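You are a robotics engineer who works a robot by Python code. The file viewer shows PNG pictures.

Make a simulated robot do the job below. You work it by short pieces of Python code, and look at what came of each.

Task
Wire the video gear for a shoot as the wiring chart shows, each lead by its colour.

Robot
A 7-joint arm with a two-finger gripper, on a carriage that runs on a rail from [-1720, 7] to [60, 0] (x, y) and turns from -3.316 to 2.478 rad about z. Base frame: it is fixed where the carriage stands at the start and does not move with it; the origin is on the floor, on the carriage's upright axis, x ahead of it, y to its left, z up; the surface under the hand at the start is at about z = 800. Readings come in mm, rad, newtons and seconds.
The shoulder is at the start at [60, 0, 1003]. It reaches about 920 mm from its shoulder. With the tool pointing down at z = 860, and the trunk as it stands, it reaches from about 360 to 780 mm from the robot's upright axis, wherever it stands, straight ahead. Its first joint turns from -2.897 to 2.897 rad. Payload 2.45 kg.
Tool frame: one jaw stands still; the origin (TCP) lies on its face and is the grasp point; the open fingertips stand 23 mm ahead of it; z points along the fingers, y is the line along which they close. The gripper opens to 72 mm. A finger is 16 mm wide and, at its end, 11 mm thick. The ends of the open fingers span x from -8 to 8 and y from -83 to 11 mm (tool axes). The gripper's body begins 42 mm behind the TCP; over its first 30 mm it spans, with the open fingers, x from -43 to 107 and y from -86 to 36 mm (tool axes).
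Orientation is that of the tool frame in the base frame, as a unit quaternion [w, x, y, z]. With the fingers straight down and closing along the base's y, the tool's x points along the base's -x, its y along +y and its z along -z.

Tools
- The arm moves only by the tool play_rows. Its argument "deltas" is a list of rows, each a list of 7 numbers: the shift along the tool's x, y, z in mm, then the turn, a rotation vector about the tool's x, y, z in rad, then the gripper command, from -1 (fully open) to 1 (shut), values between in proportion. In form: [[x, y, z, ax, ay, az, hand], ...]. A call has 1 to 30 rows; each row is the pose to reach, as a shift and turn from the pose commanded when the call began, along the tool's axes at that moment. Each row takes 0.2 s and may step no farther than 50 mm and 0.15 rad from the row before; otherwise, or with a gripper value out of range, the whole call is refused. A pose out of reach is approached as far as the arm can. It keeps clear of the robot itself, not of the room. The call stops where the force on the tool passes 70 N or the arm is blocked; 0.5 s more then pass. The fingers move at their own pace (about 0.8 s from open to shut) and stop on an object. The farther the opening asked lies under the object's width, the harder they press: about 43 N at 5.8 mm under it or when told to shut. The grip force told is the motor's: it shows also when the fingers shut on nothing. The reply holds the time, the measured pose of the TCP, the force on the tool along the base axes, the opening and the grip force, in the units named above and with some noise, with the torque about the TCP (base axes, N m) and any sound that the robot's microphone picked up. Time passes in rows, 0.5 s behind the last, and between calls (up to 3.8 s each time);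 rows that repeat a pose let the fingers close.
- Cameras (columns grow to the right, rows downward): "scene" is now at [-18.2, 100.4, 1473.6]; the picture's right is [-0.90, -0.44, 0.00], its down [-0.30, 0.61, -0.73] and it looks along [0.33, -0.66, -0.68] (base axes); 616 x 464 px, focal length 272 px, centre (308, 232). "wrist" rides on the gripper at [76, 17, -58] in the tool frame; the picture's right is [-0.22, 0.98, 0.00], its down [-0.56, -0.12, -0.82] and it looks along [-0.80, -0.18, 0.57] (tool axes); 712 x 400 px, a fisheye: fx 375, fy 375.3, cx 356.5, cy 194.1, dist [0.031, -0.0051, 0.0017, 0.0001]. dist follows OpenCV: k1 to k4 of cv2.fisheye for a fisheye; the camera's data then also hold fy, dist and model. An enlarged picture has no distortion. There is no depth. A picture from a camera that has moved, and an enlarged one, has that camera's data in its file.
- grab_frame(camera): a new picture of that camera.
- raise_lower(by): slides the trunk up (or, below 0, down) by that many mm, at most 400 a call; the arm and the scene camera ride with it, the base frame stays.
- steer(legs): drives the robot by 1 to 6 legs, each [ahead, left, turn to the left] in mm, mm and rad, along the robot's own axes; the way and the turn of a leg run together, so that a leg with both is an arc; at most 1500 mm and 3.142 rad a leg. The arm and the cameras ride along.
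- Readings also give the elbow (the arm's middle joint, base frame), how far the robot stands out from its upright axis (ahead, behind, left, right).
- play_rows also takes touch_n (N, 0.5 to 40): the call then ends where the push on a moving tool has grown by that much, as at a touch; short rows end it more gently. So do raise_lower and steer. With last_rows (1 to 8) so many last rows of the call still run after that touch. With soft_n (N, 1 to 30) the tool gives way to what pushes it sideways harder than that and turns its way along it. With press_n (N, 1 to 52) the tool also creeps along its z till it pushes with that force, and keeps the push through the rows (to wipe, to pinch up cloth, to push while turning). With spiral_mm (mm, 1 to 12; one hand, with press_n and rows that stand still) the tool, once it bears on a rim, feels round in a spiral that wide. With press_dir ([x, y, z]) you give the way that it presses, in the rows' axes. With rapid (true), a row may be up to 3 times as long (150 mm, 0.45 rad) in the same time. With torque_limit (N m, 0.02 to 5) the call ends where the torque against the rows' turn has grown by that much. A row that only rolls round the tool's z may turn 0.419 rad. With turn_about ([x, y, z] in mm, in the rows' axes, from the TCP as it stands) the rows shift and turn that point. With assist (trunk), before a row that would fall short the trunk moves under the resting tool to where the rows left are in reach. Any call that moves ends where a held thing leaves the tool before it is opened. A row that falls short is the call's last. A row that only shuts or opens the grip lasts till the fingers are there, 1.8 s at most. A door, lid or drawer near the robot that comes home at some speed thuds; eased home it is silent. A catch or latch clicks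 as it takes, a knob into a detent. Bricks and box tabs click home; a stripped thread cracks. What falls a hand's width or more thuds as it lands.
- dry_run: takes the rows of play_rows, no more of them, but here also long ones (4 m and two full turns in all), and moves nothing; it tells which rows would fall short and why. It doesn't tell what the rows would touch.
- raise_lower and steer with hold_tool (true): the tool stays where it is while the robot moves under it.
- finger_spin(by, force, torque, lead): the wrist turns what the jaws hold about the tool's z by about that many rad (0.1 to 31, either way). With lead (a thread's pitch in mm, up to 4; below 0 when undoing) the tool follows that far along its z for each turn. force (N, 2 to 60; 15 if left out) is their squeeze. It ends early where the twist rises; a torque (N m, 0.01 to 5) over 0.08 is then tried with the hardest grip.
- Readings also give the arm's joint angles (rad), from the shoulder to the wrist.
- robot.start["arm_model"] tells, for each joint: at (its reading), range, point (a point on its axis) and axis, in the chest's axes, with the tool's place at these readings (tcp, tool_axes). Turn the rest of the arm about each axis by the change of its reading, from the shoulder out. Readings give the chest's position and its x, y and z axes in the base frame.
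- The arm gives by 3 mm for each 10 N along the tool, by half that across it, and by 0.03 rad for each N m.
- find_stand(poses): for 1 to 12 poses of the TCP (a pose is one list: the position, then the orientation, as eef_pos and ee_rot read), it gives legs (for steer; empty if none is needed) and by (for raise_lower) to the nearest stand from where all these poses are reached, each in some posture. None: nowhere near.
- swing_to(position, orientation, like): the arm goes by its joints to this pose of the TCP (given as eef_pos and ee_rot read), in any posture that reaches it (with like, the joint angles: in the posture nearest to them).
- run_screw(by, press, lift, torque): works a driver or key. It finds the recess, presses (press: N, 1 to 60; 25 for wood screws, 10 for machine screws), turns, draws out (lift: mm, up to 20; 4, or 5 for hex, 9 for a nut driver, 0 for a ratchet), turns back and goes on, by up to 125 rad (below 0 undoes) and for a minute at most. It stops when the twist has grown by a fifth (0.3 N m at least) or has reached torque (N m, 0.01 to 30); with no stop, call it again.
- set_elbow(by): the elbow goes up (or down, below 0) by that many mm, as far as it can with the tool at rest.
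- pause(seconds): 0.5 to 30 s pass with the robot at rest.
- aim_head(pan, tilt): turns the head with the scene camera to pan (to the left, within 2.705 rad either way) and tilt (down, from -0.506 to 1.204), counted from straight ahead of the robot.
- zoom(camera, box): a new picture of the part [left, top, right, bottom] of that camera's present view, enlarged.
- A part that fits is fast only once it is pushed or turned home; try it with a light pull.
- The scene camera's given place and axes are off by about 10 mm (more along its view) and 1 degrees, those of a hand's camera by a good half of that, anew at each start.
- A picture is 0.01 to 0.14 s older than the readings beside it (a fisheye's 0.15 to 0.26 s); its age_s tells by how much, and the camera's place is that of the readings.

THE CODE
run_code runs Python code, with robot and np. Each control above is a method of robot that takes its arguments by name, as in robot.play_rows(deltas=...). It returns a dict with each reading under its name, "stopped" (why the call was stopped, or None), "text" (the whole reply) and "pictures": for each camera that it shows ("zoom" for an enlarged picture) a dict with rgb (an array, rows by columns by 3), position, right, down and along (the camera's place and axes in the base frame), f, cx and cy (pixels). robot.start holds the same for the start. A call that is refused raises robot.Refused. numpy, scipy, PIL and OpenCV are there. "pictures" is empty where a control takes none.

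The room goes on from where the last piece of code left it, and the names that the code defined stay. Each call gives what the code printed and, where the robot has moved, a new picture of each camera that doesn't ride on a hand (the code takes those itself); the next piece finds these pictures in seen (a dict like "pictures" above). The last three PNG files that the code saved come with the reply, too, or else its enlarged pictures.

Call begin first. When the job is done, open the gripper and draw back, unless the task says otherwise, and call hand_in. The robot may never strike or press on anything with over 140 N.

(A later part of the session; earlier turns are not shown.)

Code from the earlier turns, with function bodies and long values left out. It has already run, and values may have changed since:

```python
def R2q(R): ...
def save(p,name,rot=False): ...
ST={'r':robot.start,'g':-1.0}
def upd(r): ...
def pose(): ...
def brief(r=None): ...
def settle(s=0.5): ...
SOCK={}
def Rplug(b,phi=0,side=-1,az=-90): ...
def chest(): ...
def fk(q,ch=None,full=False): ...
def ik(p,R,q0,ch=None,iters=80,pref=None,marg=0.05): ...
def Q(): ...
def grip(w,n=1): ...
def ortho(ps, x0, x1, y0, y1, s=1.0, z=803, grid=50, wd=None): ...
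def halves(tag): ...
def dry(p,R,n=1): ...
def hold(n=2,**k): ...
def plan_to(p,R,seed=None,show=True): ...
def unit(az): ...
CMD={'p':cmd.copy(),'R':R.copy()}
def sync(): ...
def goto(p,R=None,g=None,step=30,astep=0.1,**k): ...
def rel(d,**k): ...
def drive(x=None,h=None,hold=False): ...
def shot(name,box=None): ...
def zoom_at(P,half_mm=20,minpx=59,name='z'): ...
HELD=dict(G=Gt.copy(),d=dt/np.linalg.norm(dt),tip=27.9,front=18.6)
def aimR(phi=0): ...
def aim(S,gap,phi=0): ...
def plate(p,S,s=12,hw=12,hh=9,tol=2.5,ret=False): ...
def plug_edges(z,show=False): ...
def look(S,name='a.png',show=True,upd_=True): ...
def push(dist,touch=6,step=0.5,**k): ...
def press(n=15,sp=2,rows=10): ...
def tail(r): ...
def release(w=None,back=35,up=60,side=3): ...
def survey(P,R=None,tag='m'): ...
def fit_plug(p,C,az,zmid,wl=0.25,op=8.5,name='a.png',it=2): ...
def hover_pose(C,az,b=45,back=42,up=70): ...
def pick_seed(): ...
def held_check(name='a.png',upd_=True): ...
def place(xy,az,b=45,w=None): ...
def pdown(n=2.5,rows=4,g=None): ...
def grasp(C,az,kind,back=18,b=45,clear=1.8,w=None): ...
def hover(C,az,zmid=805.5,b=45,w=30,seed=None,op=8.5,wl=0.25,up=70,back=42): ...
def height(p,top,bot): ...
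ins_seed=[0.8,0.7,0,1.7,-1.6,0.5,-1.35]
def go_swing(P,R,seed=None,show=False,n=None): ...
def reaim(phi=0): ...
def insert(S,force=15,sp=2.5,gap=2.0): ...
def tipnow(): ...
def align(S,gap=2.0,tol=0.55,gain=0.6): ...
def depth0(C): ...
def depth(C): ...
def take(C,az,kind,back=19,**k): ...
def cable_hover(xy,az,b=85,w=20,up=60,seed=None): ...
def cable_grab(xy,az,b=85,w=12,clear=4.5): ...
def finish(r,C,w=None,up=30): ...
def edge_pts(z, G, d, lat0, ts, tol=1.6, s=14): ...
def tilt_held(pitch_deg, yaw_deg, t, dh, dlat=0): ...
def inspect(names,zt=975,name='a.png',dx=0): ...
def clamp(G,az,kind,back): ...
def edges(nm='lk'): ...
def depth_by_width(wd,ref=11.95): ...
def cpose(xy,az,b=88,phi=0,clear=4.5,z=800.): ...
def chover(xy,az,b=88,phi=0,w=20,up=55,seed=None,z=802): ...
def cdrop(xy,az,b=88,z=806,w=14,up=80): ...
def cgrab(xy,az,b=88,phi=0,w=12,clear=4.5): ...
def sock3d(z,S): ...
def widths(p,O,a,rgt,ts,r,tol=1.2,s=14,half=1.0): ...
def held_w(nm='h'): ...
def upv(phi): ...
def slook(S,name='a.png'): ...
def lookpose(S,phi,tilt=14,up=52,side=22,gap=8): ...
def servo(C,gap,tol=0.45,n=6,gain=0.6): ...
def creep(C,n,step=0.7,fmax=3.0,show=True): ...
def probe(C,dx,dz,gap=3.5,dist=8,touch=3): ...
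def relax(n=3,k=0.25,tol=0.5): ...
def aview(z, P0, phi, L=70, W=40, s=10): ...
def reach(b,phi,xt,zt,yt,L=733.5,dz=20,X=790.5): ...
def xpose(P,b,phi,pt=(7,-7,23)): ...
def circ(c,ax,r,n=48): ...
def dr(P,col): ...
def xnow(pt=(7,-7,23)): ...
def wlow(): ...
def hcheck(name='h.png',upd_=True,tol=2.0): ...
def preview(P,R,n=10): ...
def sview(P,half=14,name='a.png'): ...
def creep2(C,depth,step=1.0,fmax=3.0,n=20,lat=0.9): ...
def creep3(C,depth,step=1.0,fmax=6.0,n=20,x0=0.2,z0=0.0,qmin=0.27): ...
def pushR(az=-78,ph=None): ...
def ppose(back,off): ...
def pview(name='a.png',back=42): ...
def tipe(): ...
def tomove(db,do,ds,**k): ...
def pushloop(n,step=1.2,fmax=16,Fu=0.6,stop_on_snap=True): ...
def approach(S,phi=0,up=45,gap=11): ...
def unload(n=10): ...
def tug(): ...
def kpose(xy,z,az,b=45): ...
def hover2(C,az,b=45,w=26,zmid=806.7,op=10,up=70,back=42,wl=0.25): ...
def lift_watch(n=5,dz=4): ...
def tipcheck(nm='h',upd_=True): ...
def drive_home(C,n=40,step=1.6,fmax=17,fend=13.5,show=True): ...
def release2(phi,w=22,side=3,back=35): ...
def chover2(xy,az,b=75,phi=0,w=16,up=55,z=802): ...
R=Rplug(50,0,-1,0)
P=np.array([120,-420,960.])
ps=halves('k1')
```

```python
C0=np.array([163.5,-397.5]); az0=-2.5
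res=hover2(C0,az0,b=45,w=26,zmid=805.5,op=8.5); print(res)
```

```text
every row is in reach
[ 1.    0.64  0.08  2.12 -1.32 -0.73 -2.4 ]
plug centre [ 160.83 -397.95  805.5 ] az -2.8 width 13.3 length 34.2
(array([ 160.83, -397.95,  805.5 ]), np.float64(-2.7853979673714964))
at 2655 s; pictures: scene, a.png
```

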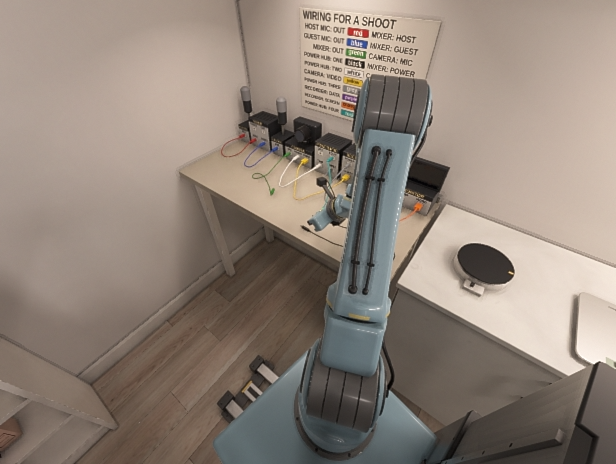

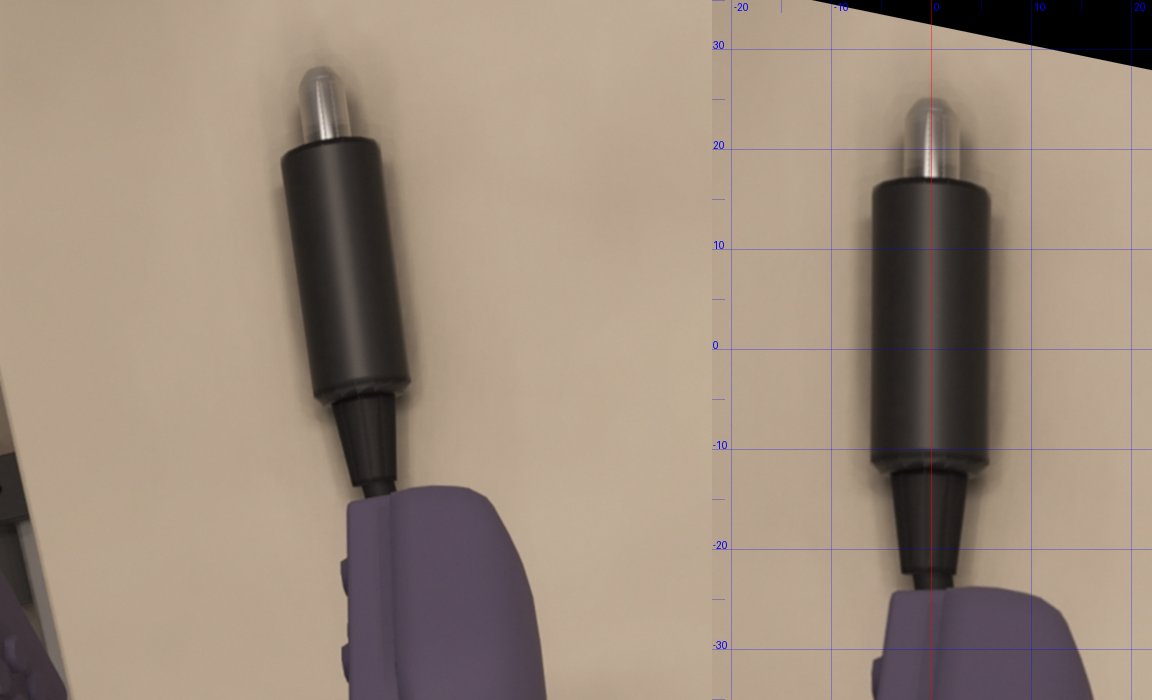

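```python
C,az=res; C=C+unit(az)*2.6
z=take(C,az,'barrel'); edges('h'); print(HELD)
```

```text
err at 15 up [ 1.09 -0.68  0.18]
stopped in row 15: the force on the tool changed by as much as was asked; the commanded pose now lies on the row's line, as far along as the tool got corner [ 157.37 -406.31  799.76] aim [ 158.21 -405.53  800.  ] F [-0.1, -0.2, -0.4]
pressed [ 158.21 -406.26  799.88] [-0.8, 0.7, 3.5] [-0.5, -0.62, 2.36]
t 2663.8 pos [147.6, -405.8, 821.8] q [0.008, 0.923, -0.024, 0.383] F [-0.7, 0.3, 3.2] M [-0.03, -0.05, 0.02] w 10.0 42.6 stop None
corner [ 158.22 -406.26  799.89]
held [-3.11 -5.5  18.03] [0.71 0.   0.71]
plug lat 0.08 width 12.00 front -0.51 w 10.0 F [-0.3, 1.0, -0.3]
h L [-6.   -5.99 -5.99 -5.98 -5.97] slope -0.005 R [6.   6.01 6.01] slope -0.002
{'G': array([-3.75, -5.42, 17.39]), 'd': array([0.71, 0.  , 0.71]), 'front': 19, 'tip': 28.3, 'r': 6.0, 'kind': 'barrel'}
at 2668 s; pictures: scene, h.png
```

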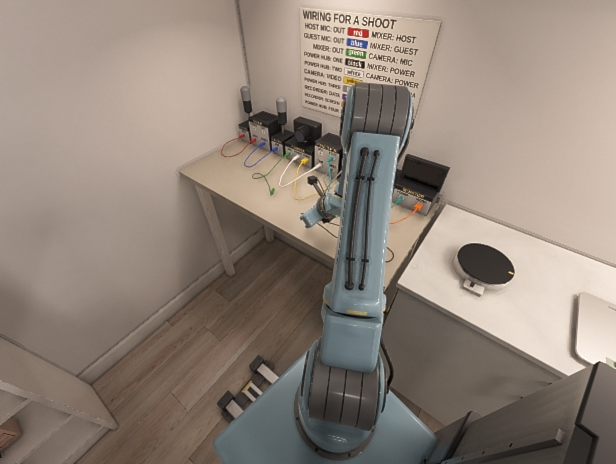

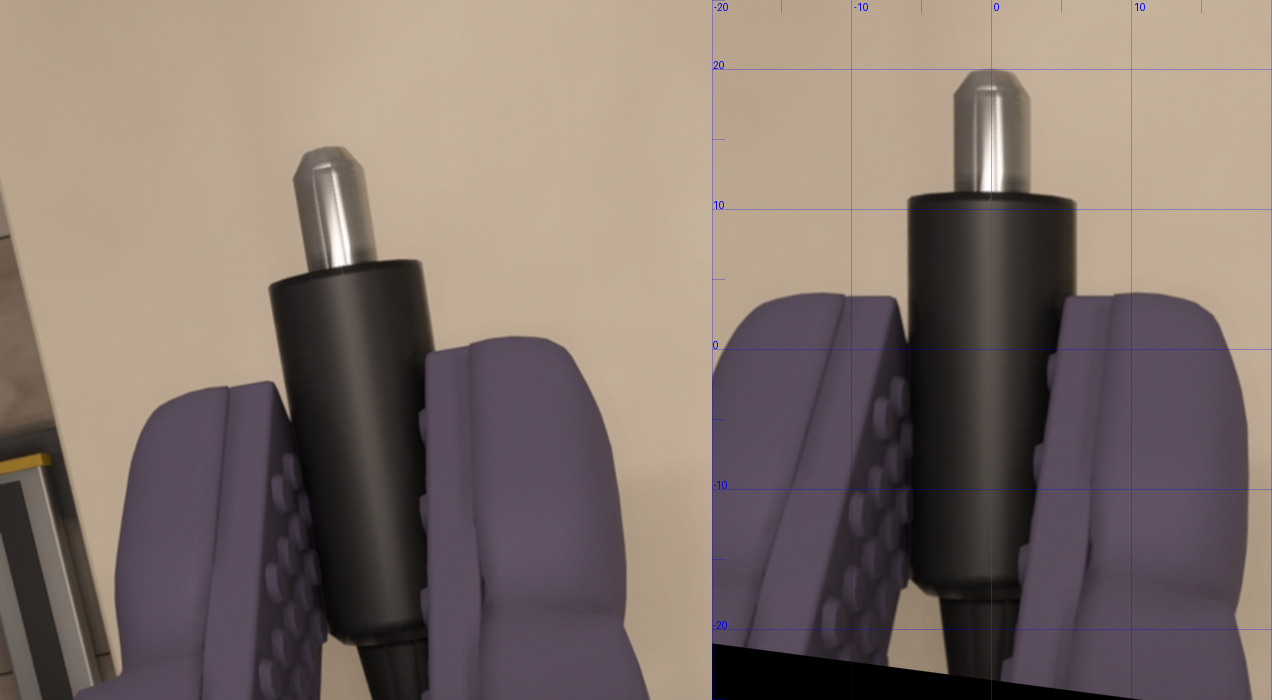

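```python
r=rel([0,-20,50],step=12,touch_n=4); brief(r)
P=np.array([230,-530,960.]); R=aimR(0)
preview(P,R,10)
for sd in (ins_seed,Q()): q=plan_to(P,R,sd)
```

```text
t 2670.7 pos [148.4, -425.4, 927.2] q [0.008, 0.924, -0.024, 0.382] F [0.7, -0.1, -1.4] M [0.01, 0.0, 0.03] w 10.0 43.0 stop None
[ 0.9   0.6   0.06  1.97 -1.39 -0.6  -2.12] 0.0 tip [ 194.8  -438.13  915.46]
[ 0.86  0.6   0.06  1.97 -1.24 -0.49 -2.18] 0.0 tip [ 202.18 -454.36  918.74]
[ 0.8   0.6   0.03  1.96 -1.05 -0.39 -2.25] 0.0 tip [ 208.69 -470.41  922.02]
[ 0.7   0.6  -0.05  1.93 -0.85 -0.31 -2.33] 0.0 tip [ 214.37 -486.14  925.3 ]
[ 0.58  0.62 -0.17  1.9  -0.66 -0.23 -2.36] 0.0 tip [ 219.28 -501.44  928.59]
[ 0.44  0.65 -0.31  1.84 -0.52 -0.15 -2.36] 0.0 tip [ 223.49 -516.19  931.88]
[ 0.33  0.7  -0.44  1.77 -0.42 -0.04 -2.33] 0.0 tip [ 227.11 -530.29  935.17]
[ 0.24  0.75 -0.54  1.69 -0.35  0.09 -2.28] 0.0 tip [ 230.22 -543.66  938.47]
[ 0.18  0.82 -0.63  1.59 -0.32  0.26 -2.23] 0.0 tip [ 232.95 -556.23  941.76]
[ 0.15  0.89 -0.69  1.47 -0.3   0.44 -2.19] 0.0 tip [ 235.42 -567.96  945.06]
q0 [ 0.93  0.61  0.05  1.97 -1.51 -0.72 -2.1 ] q [ 0.6   0.78  0.09  1.47 -1.39  0.78 -1.61] 0.0 0.0
    [ 146.71 -424.69  927.72] [ 0.71 -0.03 -0.71] [ 0.71 -0.04  0.71]
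    [ 168.82 -462.51  925.57] [ 0.64 -0.21 -0.74] [ 0.72 -0.2   0.67]
    [ 187.08 -493.93  928.15] [ 0.54 -0.37 -0.75] [ 0.66 -0.36  0.65]
    [ 201.76 -517.38  934.25] [ 0.43 -0.51 -0.75] [ 0.56 -0.5   0.66]
    [ 213.33 -531.68  942.46] [ 0.29 -0.61 -0.73] [ 0.4  -0.62  0.68]
    [ 222.45 -536.02  951.43] [ 0.15 -0.68 -0.72] [ 0.21 -0.69  0.69]
    [ 230. -530.  960.] [ 0.   -0.71 -0.71] [-0.   -0.71  0.71]
q0 [ 0.93  0.61  0.05  1.97 -1.51 -0.72 -2.1 ] q [ 0.15  0.89 -0.7   1.47 -0.28  0.44 -2.21] 0.01 0.0
    [ 146.71 -424.69  927.72] [ 0.71 -0.03 -0.71] [ 0.71 -0.04  0.71]
    [ 160.25 -479.12  919.61] [ 0.63 -0.27 -0.73] [ 0.69 -0.22  0.69]
    [ 167.04 -521.59  918.02] [ 0.5  -0.46 -0.73] [ 0.63 -0.38  0.68]
    [ 172.65 -548.92  923.09] [ 0.35 -0.6  -0.72] [ 0.51 -0.52  0.69]
    [ 182.42 -559.52  933.35] [ 0.2  -0.68 -0.7 ] [ 0.36 -0.61  0.7 ]
    [ 200.63 -553.09  946.4 ] [ 0.08 -0.72 -0.69] [ 0.19 -0.67  0.72]
    [ 230. -530.  960.] [ 0.   -0.71 -0.71] [-0.   -0.71  0.71]
at 2671 s; pictures: scene
```

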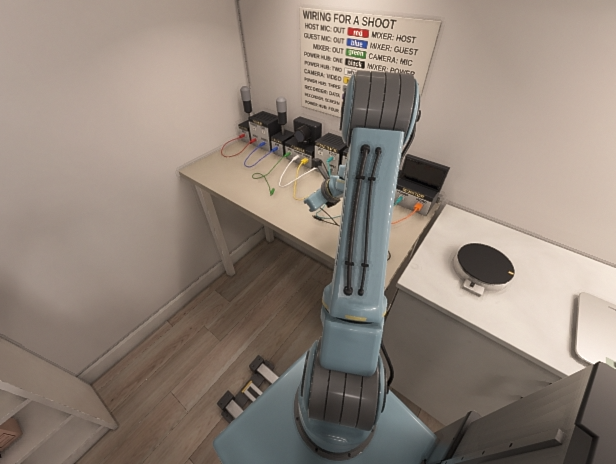

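```python
go_swing(P,R,ins_seed); sync()
drive(x=-70,hold=True); print(pose()[0],Q(),ST['r']['gripper_width'])
S=SOCK['hub1'].copy()
P1,R1=aim(S,38,0); print(dry(P1+[0,0,45],R1,6)[:200]); preview(P1+[0,0,45],R1,4)
```

```text
q [ 0.61  0.78  0.1   1.47 -1.39  0.78 -1.62]
carriage [ -68.4    0.3 1000.4] -0.1772327310093664
[ 229.5 -529.7  959.6] [ 0.8   0.53 -0.06  1.99 -1.88  0.41 -1.03] 10.0
every row is in reach
[ 0.78  0.6  -0.08  1.86 -1.71  0.4  -1.2 ] 0.0 tip [ 258.1  -595.23  943.37]
[ 0.79  0.66 -0.06  1.73 -1.52  0.42 -1.4 ] 0.0 tip [ 281.12 -622.89  942.25]
[ 0.81  0.74 -0.01  1.58 -1.39  0.48 -1.59] 0.0 tip [ 304.14 -650.54  941.12]
[ 0.84  0.81  0.05  1.42 -1.3   0.55 -1.76] 0.0 tip [ 327.16 -678.2   940.  ]
at 2680 s; pictures: scene
```

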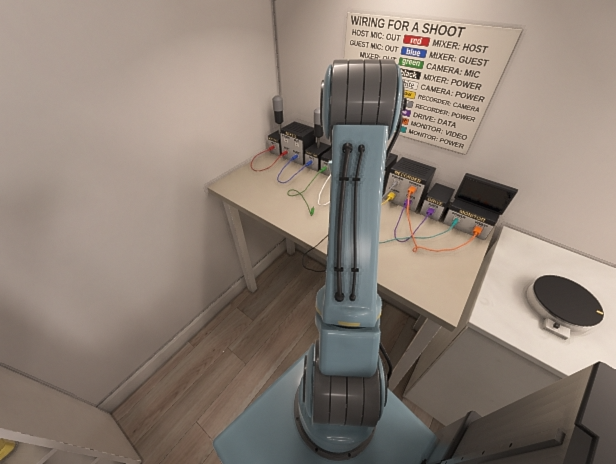

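```python
z=robot.zoom(camera='scene',box=[270,190,430,310])['pictures']['zoom']; save(z,'a.png')
p=shot('w1'); save(p,'b.png')
print(hold(4)['mean force'])
```

```text
[0.08, 0.28, -0.15]
at 2681 s; pictures: scene, a.png, b.png
```

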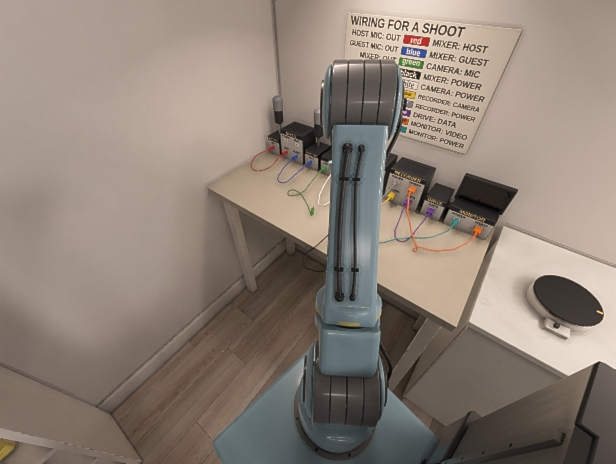

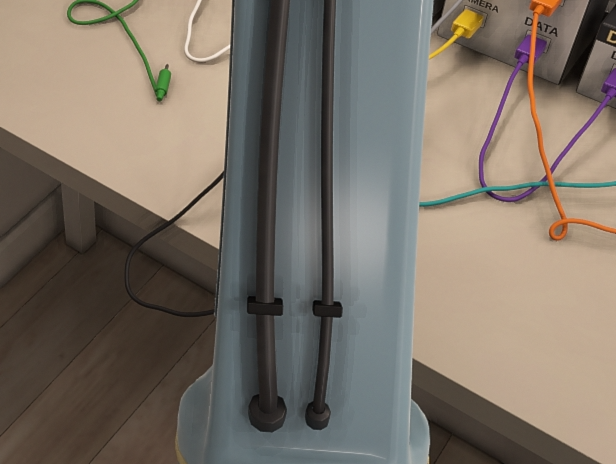

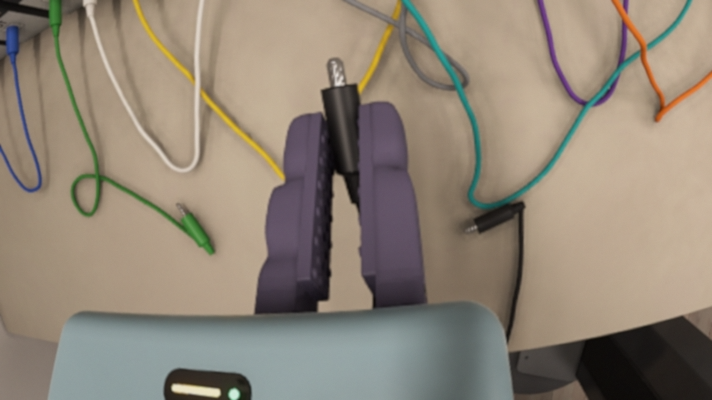

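```python
r=goto(P1+[0,0,45],R1,step=8,touch_n=4); brief(r); settle()
p=shot('w1'); save(p,'b.png')
z=robot.zoom(camera='scene',box=[270,170,430,290])['pictures']['zoom']; save(z,'a.png')
```

```text
t 2687.4 pos [322.9, -638.3, 955.3] q [0.27, 0.655, -0.652, 0.269] F [-0.2, -0.3, 0.2] M [-0.03, -0.03, 0.01] w 10.0 43.2 stop None
at 2688 s; pictures: scene, b.png, a.png
```

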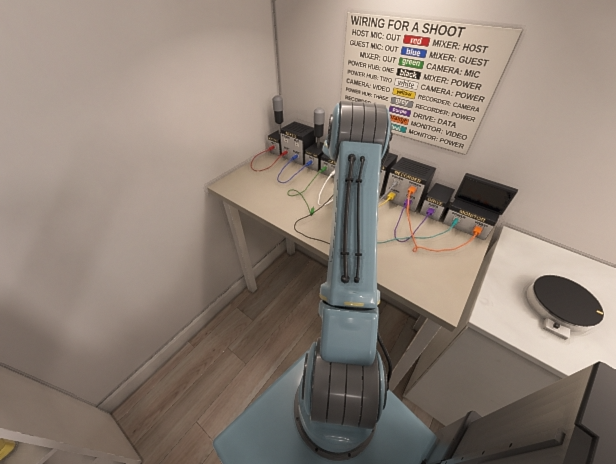

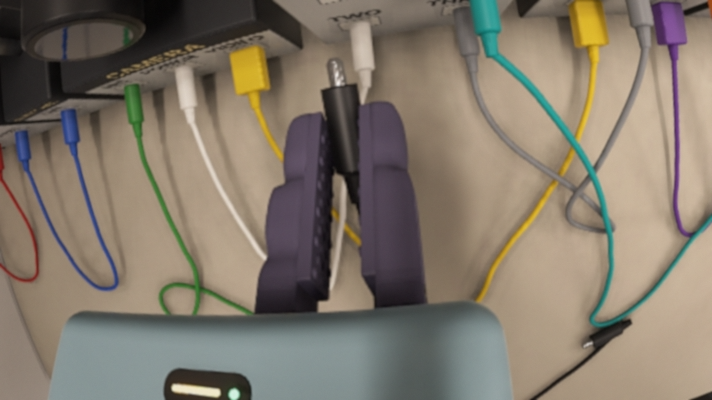

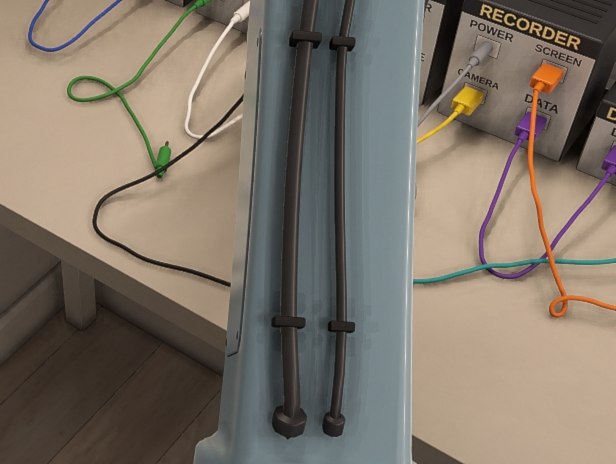

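```python
e,C=approach(S,0)
```

```text
[ 0.86  0.93  0.05  1.32 -1.34  0.53 -1.71]
plug lat -0.10 width 12.02 front 0.24 | socket-S [-0.29 -1.28 -0.5 ] [23.79 17.83  0.3 ] | tip-socket [-1.85 10.89  0.65] axis [  -0.57 -100.      0.38] F [-0.6, -0.2, -0.6]
at 2692 s; pictures: scene, a.png
```

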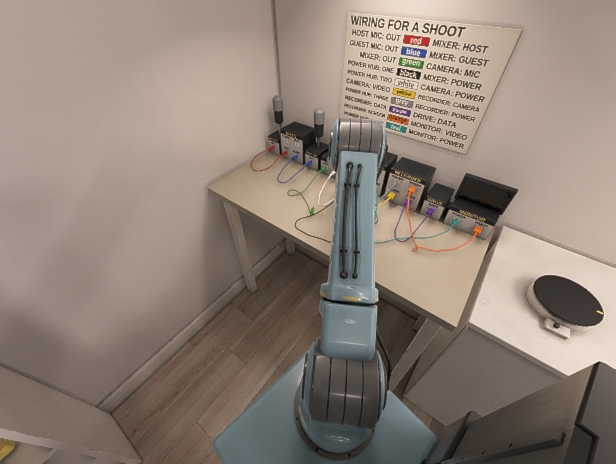

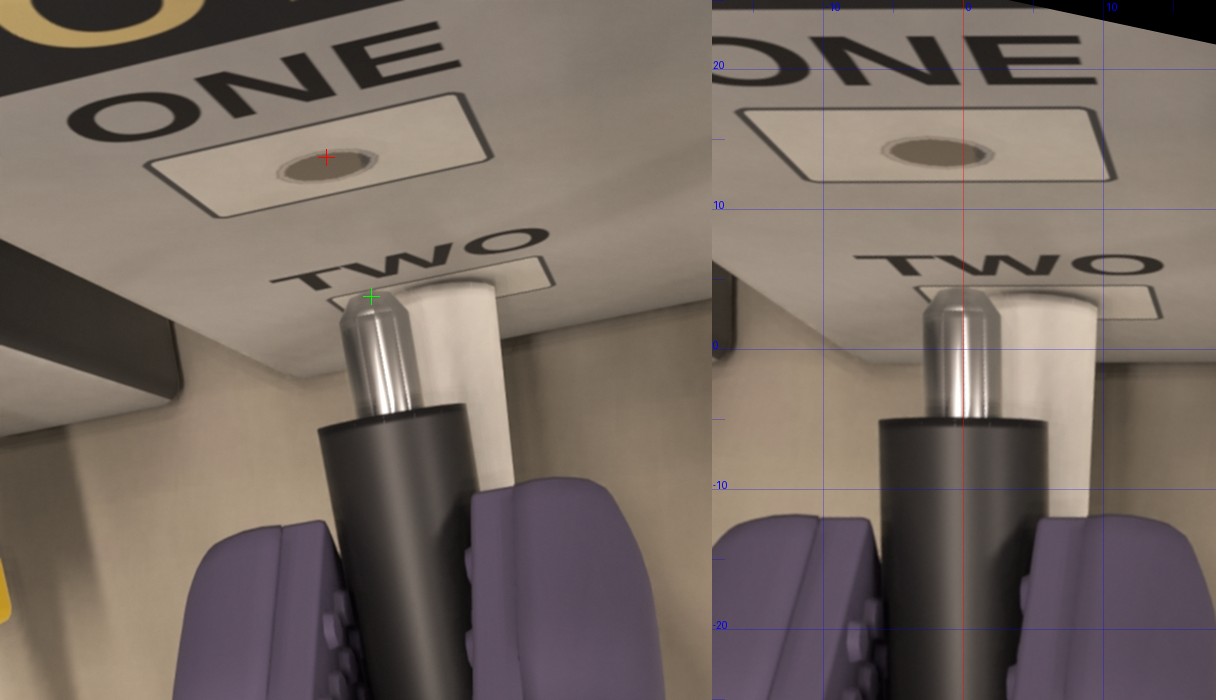

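```python
r,C=insert(S)
```

```text
plug lat 0.00 width 12.02 front 0.40 | socket-S [-0.3  -1.25 -0.47] [23.79 17.83  0.3 ] | tip-socket [-1.84 10.9   0.68] axis [  -0.57 -100.      0.38] F [0.3, 0.1, -0.2]
plug lat 0.01 width 12.01 front 0.38 | socket-S [ 0.3  -0.55 -0.73] [23.79 17.92  0.29] | tip-socket [-0.    8.88  0.04] axis [  -0.57 -100.      0.22] F [-0.1, 0.1, -0.4]
   e [0.5  7.8  1.42]
   e [ 0.38  3.2  -0.06]
before [ 0.38  3.2  -0.06]
touched [-0.4  -1.91 -0.71] ['ft_force: [1.4, -1.1, -1.2]', 'moment: [-0.01, 0.01, 0.0]', 'gripper_width: 10.0', 'gripper_force: 42.6', "stopped in row 15: the force on the tool changed by as much as was asked; the commanded pose now lies on the row's line, as far along as the tool got"]
['ft_force: [1.3, -1.1, 1.9]', 'mean force: [0.32, 7.81, 0.72]', 'moment: [-0.09, -0.05, 0.02]', 'gripper_width: 10.0', 'gripper_force: 42.9', 'the tool went since the first touch: [0.4, -5.5, 0.7]', 'heard: snap', 'stopped in row 10: it sank and bears again, or is held from two sides; the commanded pose is now the measured one']
depth [-0.68 -8.19 -0.94]
at 2717 s; pictures: scene, a.png
```

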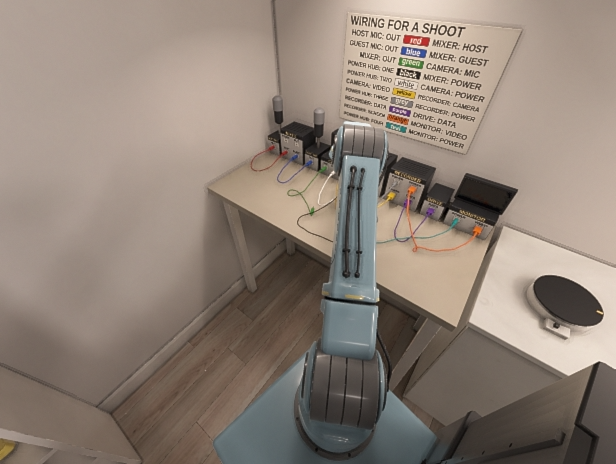

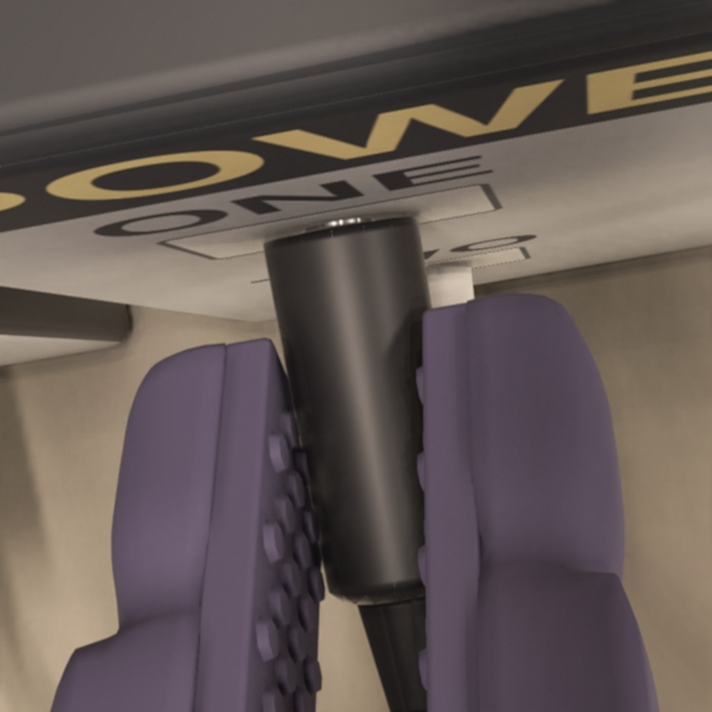

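```python
r2=press(14,0,8); print(tail(r2)); print(depth(C))
z=zoom_at(C+[0,12,0],26,name='in2'); 
unload(); ok=tug(); print(ok)
z2=zoom_at(C+[0,12,0],26,name='in3'); save(np.hstack([z['rgb'],z2['rgb']]),'a.png')
```

```text
['ft_force: [-3.0, 12.1, 2.4]', 'mean force: [-2.77, 12.66, 2.02]', 'moment: [0.16, 0.07, -0.04]', 'gripper_width: 10.0', 'gripper_force: 42.7']
[-0.75 -8.36 -0.9 ]
unloaded [1.22 0.14 0.02]
pull -4.8 N, gave 0.09 mm
True
at 2726 s; pictures: scene, a.png
```

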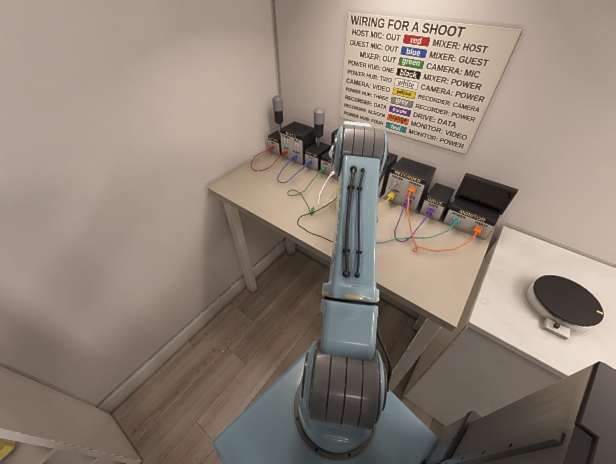

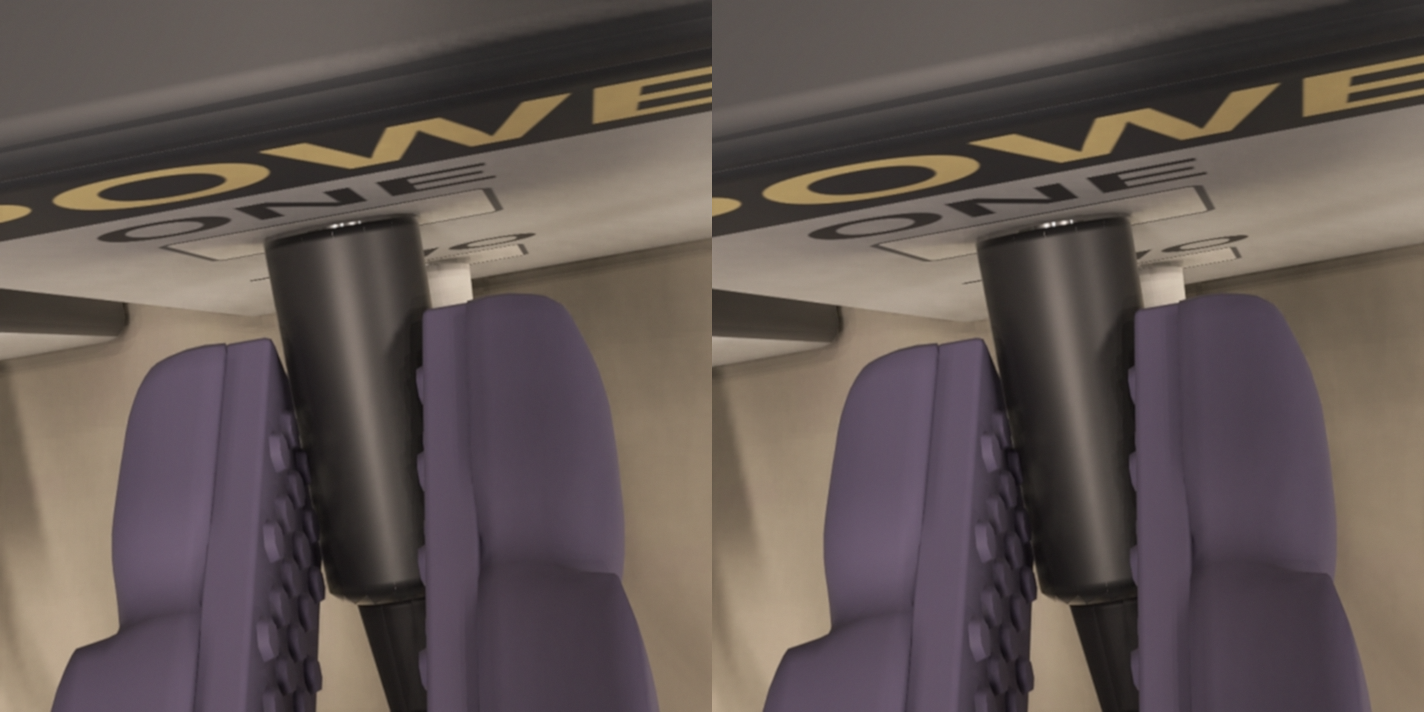

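```python
release2(0); r=rel([0,40,50]); brief(r)
P=np.array([290,-470,985.]); R=Rplug(52,0,-1,-90); preview(P,R,5)
```

```text
t 2730.6 pos [320.5, -668.8, 940.0] q [0.277, 0.659, -0.651, 0.255] F [-0.7, 0.2, 0.2] M [0.02, 0.0, 0.02] w 22.1 0.1 stop None
t 2731.7 pos [321.5, -629.2, 990.3] q [0.277, 0.659, -0.651, 0.255] F [-1.3, -0.4, 0.1] M [0.0, 0.0, -0.02] w 22.1 0.1 stop None
[ 0.82  0.69  0.07  1.53 -1.24  0.62 -1.83] 0.0 tip [ 320.25 -634.57  972.79]
[ 0.79  0.63  0.06  1.65 -1.26  0.59 -1.75] 0.0 tip [ 314.05 -602.36  970.96]
[ 0.76  0.57  0.05  1.76 -1.28  0.57 -1.68] 0.0 tip [ 307.87 -570.14  969.14]
[ 0.74  0.52  0.04  1.86 -1.3   0.56 -1.61] 0.0 tip [ 301.68 -537.91  967.33]
[ 0.71  0.46  0.04  1.95 -1.32  0.54 -1.54] 0.0 tip [ 295.51 -505.65  965.53]
at 2732 s; pictures: scene
```

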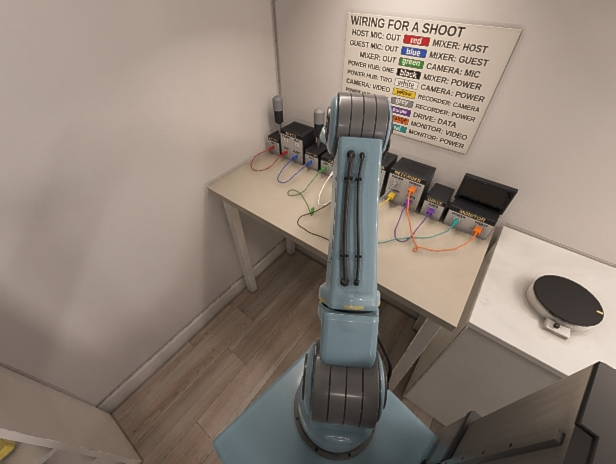

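```python
P=np.array([290,-450,985.])
goto(P,R,g=-1,step=20); settle(); ps=halves('k2')
save(ortho(ps,80,560,-620,-330,s=2.2),'a.png')
```

```text
at 2735 s; pictures: scene, a.png
```

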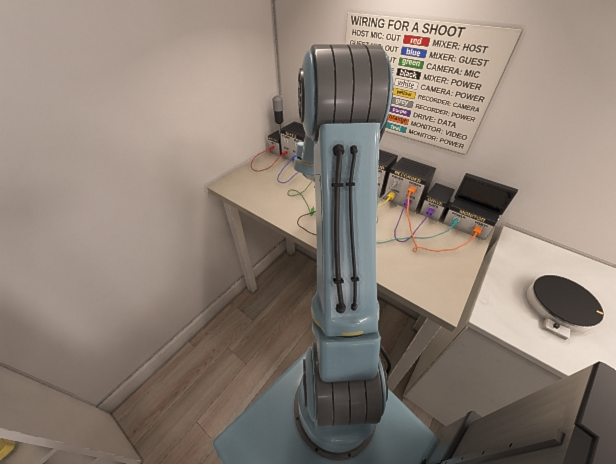

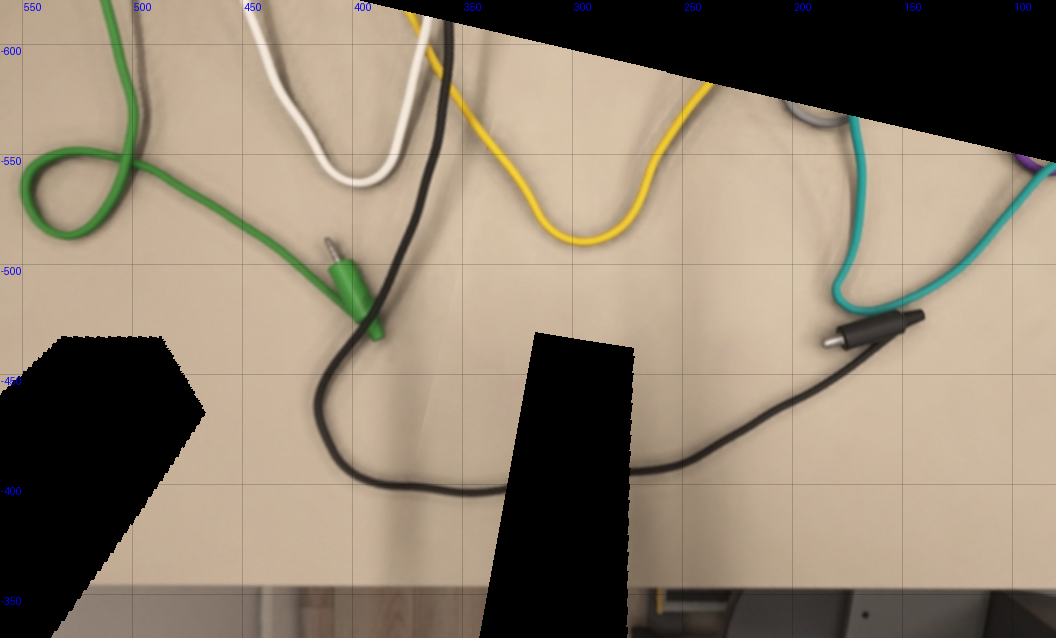

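```python
xy=np.array([203,-436.])
for az_ in (30,-150):
    T,R=cpose(xy,az_,85)
    for sd in (Q(),pick_seed(),[0.6,0.5,0,2.1,-0.5,-0.4,-2.4],[0.9,0.5,0,2.1,0,-0.8,0.5],[0.9,0.5,0,2.1,0,-0.8,-2.0]):
        q,e1,e2=ik(T+[0,0,55],R,np.array(sd,float)); print(az_,q,round(e1,1),round(e2,3))
```

```text
30 [ 1.76  1.16  1.34  1.92 -1.57  1.37 -2.95] 0.1 1.249
30 [ 0.7   0.66 -0.36  1.92 -2.44 -0.78 -1.9 ] 0.0 0.0
30 [ 0.85  0.63 -0.15  1.92 -2.66 -0.72 -1.73] 0.0 0.0
30 [ 0.52  0.72 -0.62  1.92  0.5   0.89  0.61] 0.0 0.0
30 [ 0.74  0.65 -0.3   1.92 -2.5  -0.76 -1.85] 0.0 0.0
-150 [ 1.06  0.62  0.23  1.96 -0.58  0.71 -1.43] 0.0 0.0
-150 [ 0.24  0.84 -0.94  1.96 -2.05 -0.92  1.04] 0.0 0.0
-150 [ 0.57  0.65 -0.44  1.96  0.13  0.69 -2.06] 0.0 0.0
-150 [ 0.6   0.64 -0.39  1.96 -2.71 -0.68  1.48] 0.0 0.0
-150 [ 0.5   0.67 -0.53  1.96  0.22  0.71 -2.15] 0.0 0.0
at 2735 s; pictures: none, as the robot has not moved
```

```python
R=chover2(xy,-150,b=85,w=14)
```

```text
every row is in reach
[ 1.04  0.62  0.21  1.96 -0.56  0.7  -1.45]
at 2742 s; pictures: scene, a.png
```

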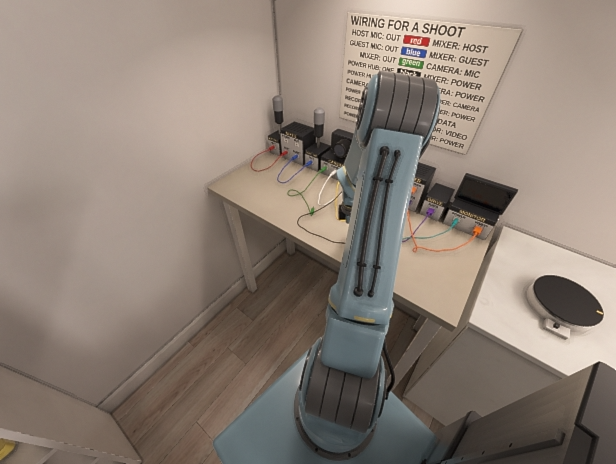

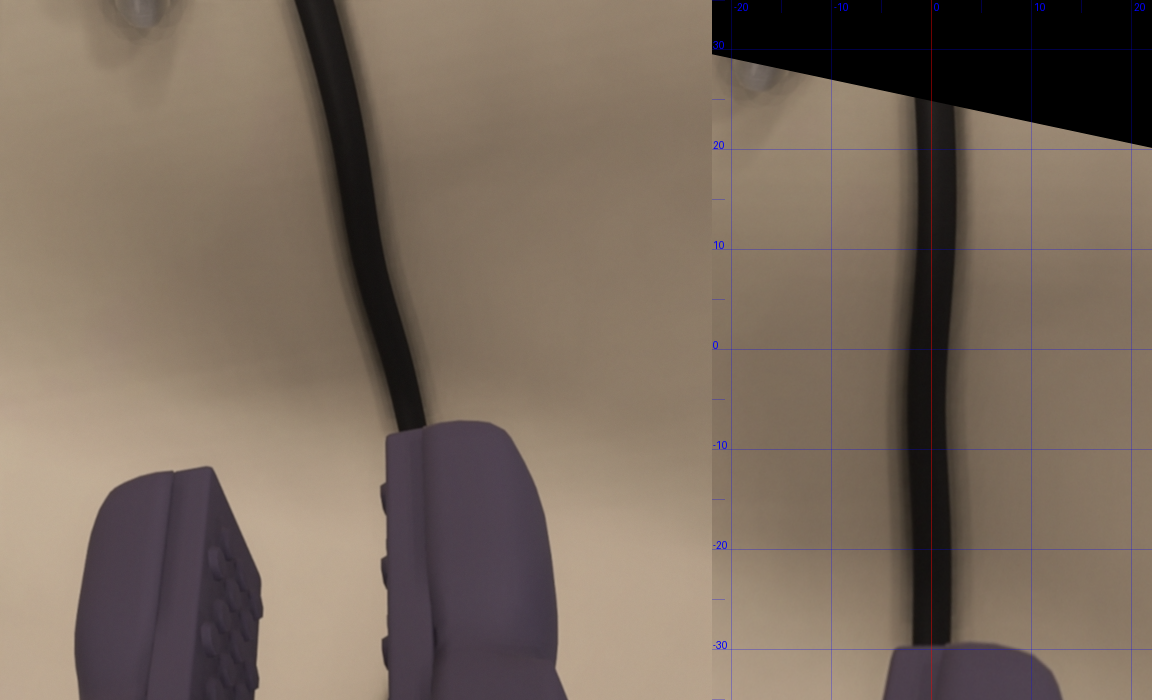

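```python
cgrab(xy,-150,b=85,w=12)
r=rel([0,0,5],step=2)
r=rel([52,30,0],step=5); brief(r)
settle(); p=shot('w1'); save(p,'b.png')
z=robot.zoom(camera='scene',box=[280,190,420,295])['pictures']['zoom']; save(z,'a.png')
```

```text
touch [ 206.31 -428.5   798.98]
[ 206.39 -428.57  798.97]
t 2750.2 pos [201.4, -431.4, 822.6] q [-0.045, -0.259, 0.965, -0.013] F [-1.9, -1.7, 2.3] M [-0.04, 0.05, -0.02] w 2.4 42.6 stop None
t 2754.1 pos [254.3, -401.1, 828.1] q [-0.044, -0.259, 0.965, -0.012] F [0.0, 0.5, 0.6] M [-0.02, -0.01, 0.01] w 2.4 42.6 stop None
at 2755 s; pictures: scene, c.png, b.png, a.png
```

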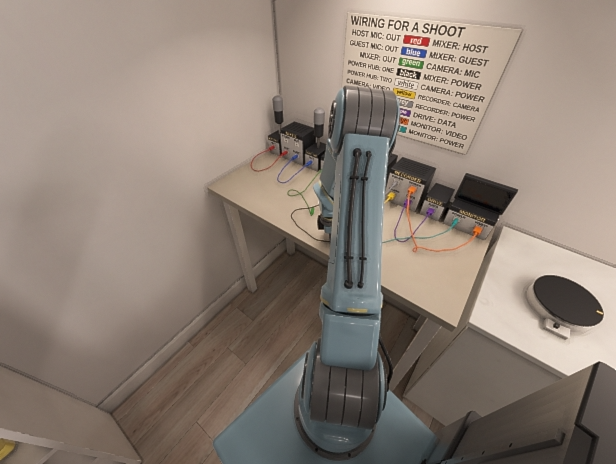

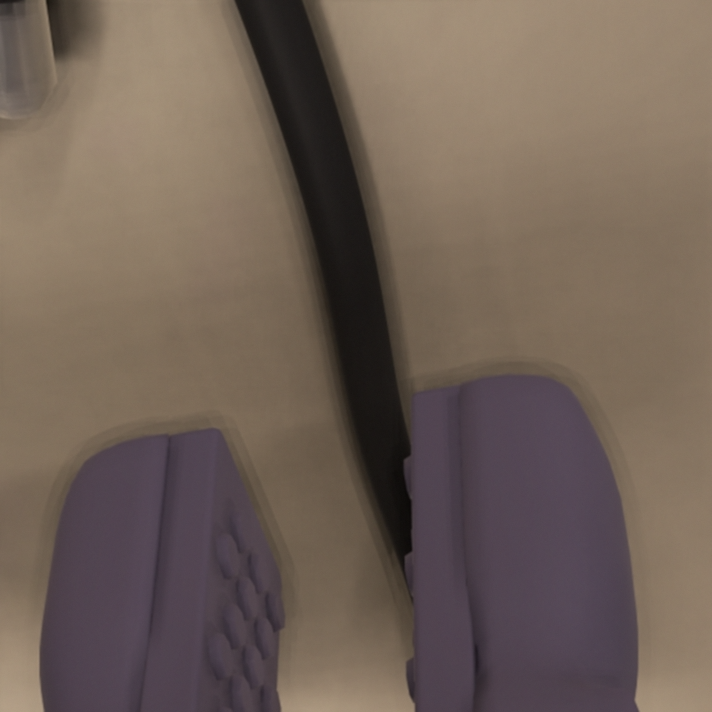

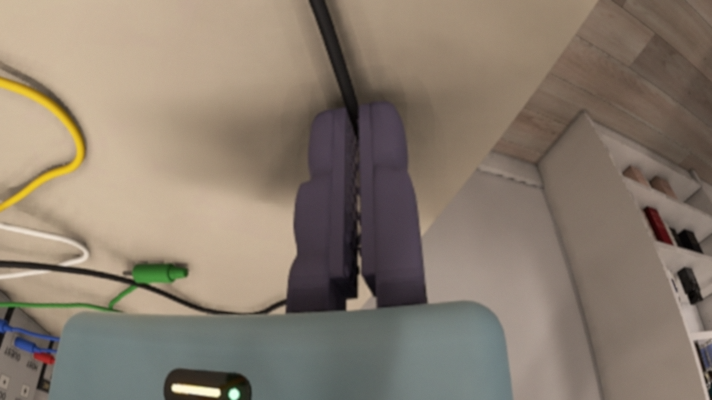

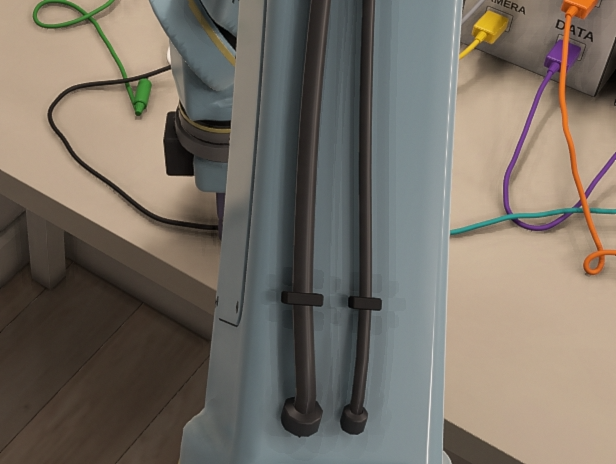

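```python
r=rel([0,0,-3],step=2); grip(14); R=CMD['R']; goto(CMD['p']+R[:,1]*3,R); rel([0,0,25],step=6); rel([0,0,60],step=20)
P=np.array([250,-440,950.]); R=Rplug(55,0,-1,-100); preview(P,R,5)
goto(P,R,g=-1,step=20,astep=0.1); settle(); ps=halves('k3')
save(ortho(ps,80,560,-620,-330,s=2.2),'a.png')
```

```text
[ 0.87  0.54  0.18  1.95 -0.67  0.78 -1.42] 0.0 tip [ 238.13 -427.3   885.67]
[ 0.81  0.52  0.13  1.98 -0.8   0.73 -1.44] 0.0 tip [ 239.63 -440.36  896.16]
[ 0.75  0.5   0.07  2.   -0.95  0.68 -1.44] 0.0 tip [ 242.1  -452.78  906.91]
[ 0.69  0.48  0.    2.04 -1.12  0.61 -1.41] 0.0 tip [ 245.41 -464.38  917.79]
[ 0.62  0.47 -0.08  2.08 -1.32  0.53 -1.34] 0.0 tip [ 249.42 -475.02  928.69]
at 2762 s; pictures: scene, a.png
```

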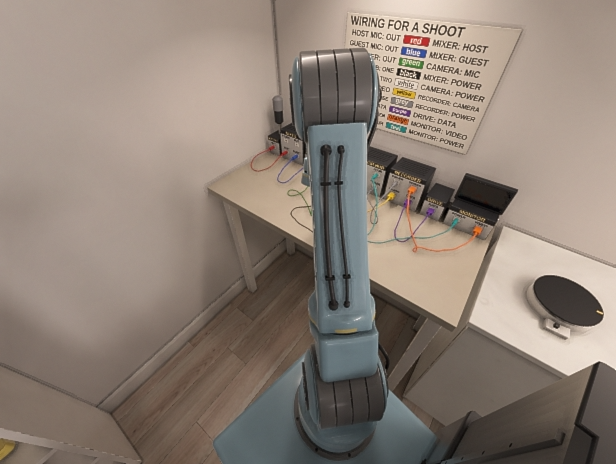

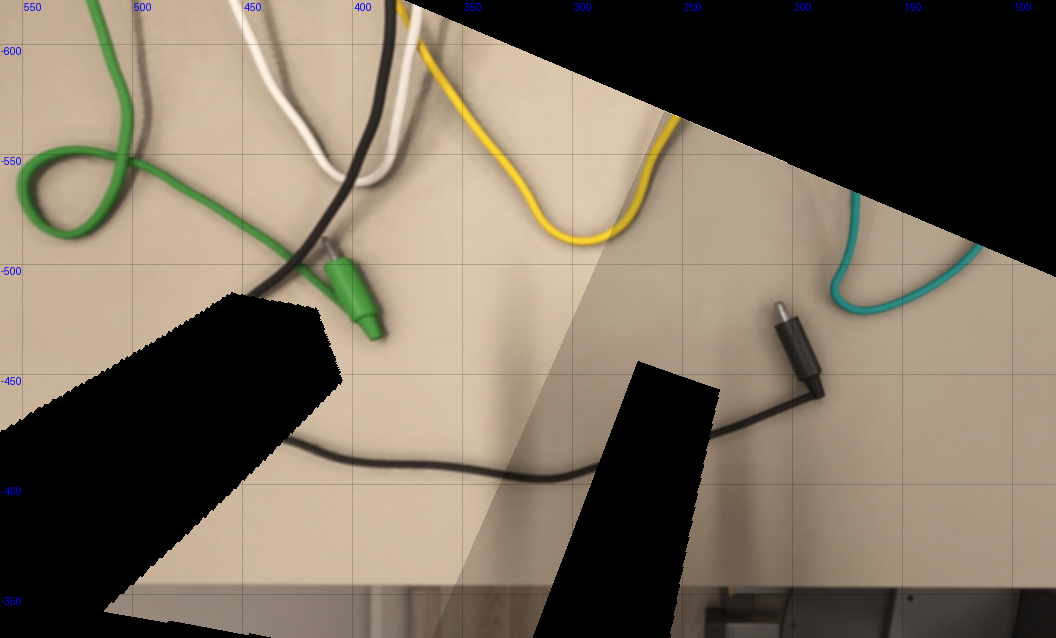

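```python
C0=np.array([197,-461.]); az0=-66
P,R=hover_pose(C0,az0,40); preview(P+[0,0,30],R,6); preview(P+[0,0,-65]+unit(az0)*38,R,4)
```

```text
[ 0.55  0.45 -0.19  2.17 -1.6   0.4  -1.06] 0.0 tip [ 241.27 -471.31  924.61]
[ 0.58  0.44 -0.21  2.25 -2.08  0.37 -0.67] 0.0 tip [ 231.17 -467.4   921.61]
[ 0.73  0.42 -0.07  2.33 -2.48  0.47 -0.46] 0.0 tip [ 221.08 -463.05  918.63]
[ 0.86  0.42  0.03  2.41 -2.79  0.58 -0.35] 0.0 tip [ 210.95 -458.27  915.66]
[ 1.4   0.5   0.6   2.47 -2.81  0.8  -0.69] 0.1 tip [ 200.75 -453.06  912.67]
[ 1.83  0.76  1.1   2.52 -2.81  1.07 -1.18] 3.1 tip [ 190.42 -447.44  909.64]
[ 0.55  0.51 -0.23  2.2  -1.99  0.36 -0.69] 0.0 tip [ 240.08 -478.09  899.36]
[ 0.78  0.57 -0.02  2.29 -2.63  0.57 -0.36] 0.0 tip [ 228.81 -480.4   871.13]
[ 1.38  0.76  0.62  2.36 -2.81  1.   -0.83] 1.9 tip [ 217.46 -481.75  842.91]
[ 1.7   1.06  0.93  2.41 -2.81  1.27 -1.28] 40.2 tip [ 205.88 -482.16  814.64]
at 2762 s; pictures: none, as the robot has not moved
```

```python
for cx in (-200,-260,-320):
    dx=chest()[0][0]-cx
    for sd in ([0.8,0.7,0,1.7,-1.6,0.5,-1.35],[0.6,0.5,0,2.1,-0.5,-0.4,-2.4],[0.8,0.5,0,2.1,-2.5,0.4,-0.5]):
        q1,e1,_=ik(P+[dx,0,0],R,np.array(sd,float)); q2,e2,_=ik(P+[dx,0,-65]+unit(az0)*38,R,q1)
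        print(cx,q1,round(e1,1),q2,round(e2,1))
```

```text
-200 [ 0.87  0.62  0.27  2.3  -2.81  0.83 -0.55] 0.1 [ 1.09  0.88  0.52  2.17 -2.81  1.03 -0.83] 5.3
-200 [ 0.25  0.66 -0.5   2.3   0.25 -0.67 -2.6 ] 0.0 [ 0.33  0.86 -0.44  2.17  0.26 -0.74 -2.53] 0.0
-200 [ 0.86  0.62  0.27  2.3  -2.81  0.83 -0.55] 0.1 [ 1.09  0.88  0.52  2.17 -2.81  1.03 -0.83] 5.3
-260 [ 0.68  0.65  0.17  2.16 -2.63  0.74 -0.58] 0.0 [ 0.71  0.84  0.17  2.03 -2.74  0.8  -0.55] 0.0
-260 [ 0.12  0.72 -0.55  2.16  0.3  -0.51 -2.62] 0.0 [ 0.22  0.9  -0.48  2.03  0.3  -0.58 -2.56] 0.0
-260 [ 0.63  0.65  0.11  2.16 -2.65  0.72 -0.53] 0.0 [ 0.66  0.84  0.11  2.03 -2.76  0.77 -0.49] 0.0
-320 [ 0.54  0.71  0.11  2.   -2.42  0.67 -0.69] 0.0 [ 0.58  0.89  0.12  1.86 -2.53  0.7  -0.63] 0.0
-320 [ 0.01  0.8  -0.62  2.    0.32 -0.35 -2.63] 0.0 [ 0.11  0.97 -0.54  1.86  0.33 -0.4  -2.58] 0.0
-320 [ 0.49  0.7   0.04  2.   -2.43  0.63 -0.62] 0.0 [ 0.53  0.89  0.05  1.86 -2.54  0.66 -0.56] 0.0
at 2762 s; pictures: none, as the robot has not moved
```

```python
drive(x=-320,hold=True); print(pose()[0],Q())
preview(P+[0,0,30],R,5)
res=hover2(C0,az0,b=40,w=26,zmid=805.5,op=8.5); print(res)
```

```text
carriage [-318.     1.6  999.6] -0.1773311663432592
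[ 250.5 -439.1  949.4] [ 0.41  0.84  0.06  1.3  -1.08  1.07 -1.76]
[ 0.41  0.78  0.04  1.47 -1.16  0.88 -1.65] 0.0 tip [ 238.08 -469.95  924.24]
[ 0.38  0.73 -0.02  1.62 -1.28  0.7  -1.5 ] 0.0 tip [ 226.26 -465.25  920.59]
[ 0.33  0.69 -0.12  1.76 -1.48  0.53 -1.27] 0.0 tip [ 214.43 -459.92  916.96]
[ 0.27  0.67 -0.23  1.88 -1.88  0.4  -0.86] 0.0 tip [ 202.51 -453.98  913.32]
[ 0.36  0.64 -0.14  1.99 -2.38  0.49 -0.56] 0.0 tip [ 190.42 -447.44  909.64]
every row is in reach
[ 0.41  0.7  -0.07  2.   -2.48  0.57 -0.51]
plug centre [ 195.85 -460.31  805.5 ] az -66.0 width 13.2 length 34.3
(array([ 195.85, -460.31,  805.5 ]), np.float64(-65.97918636085735))
at 2774 s; pictures: scene, a.png
```

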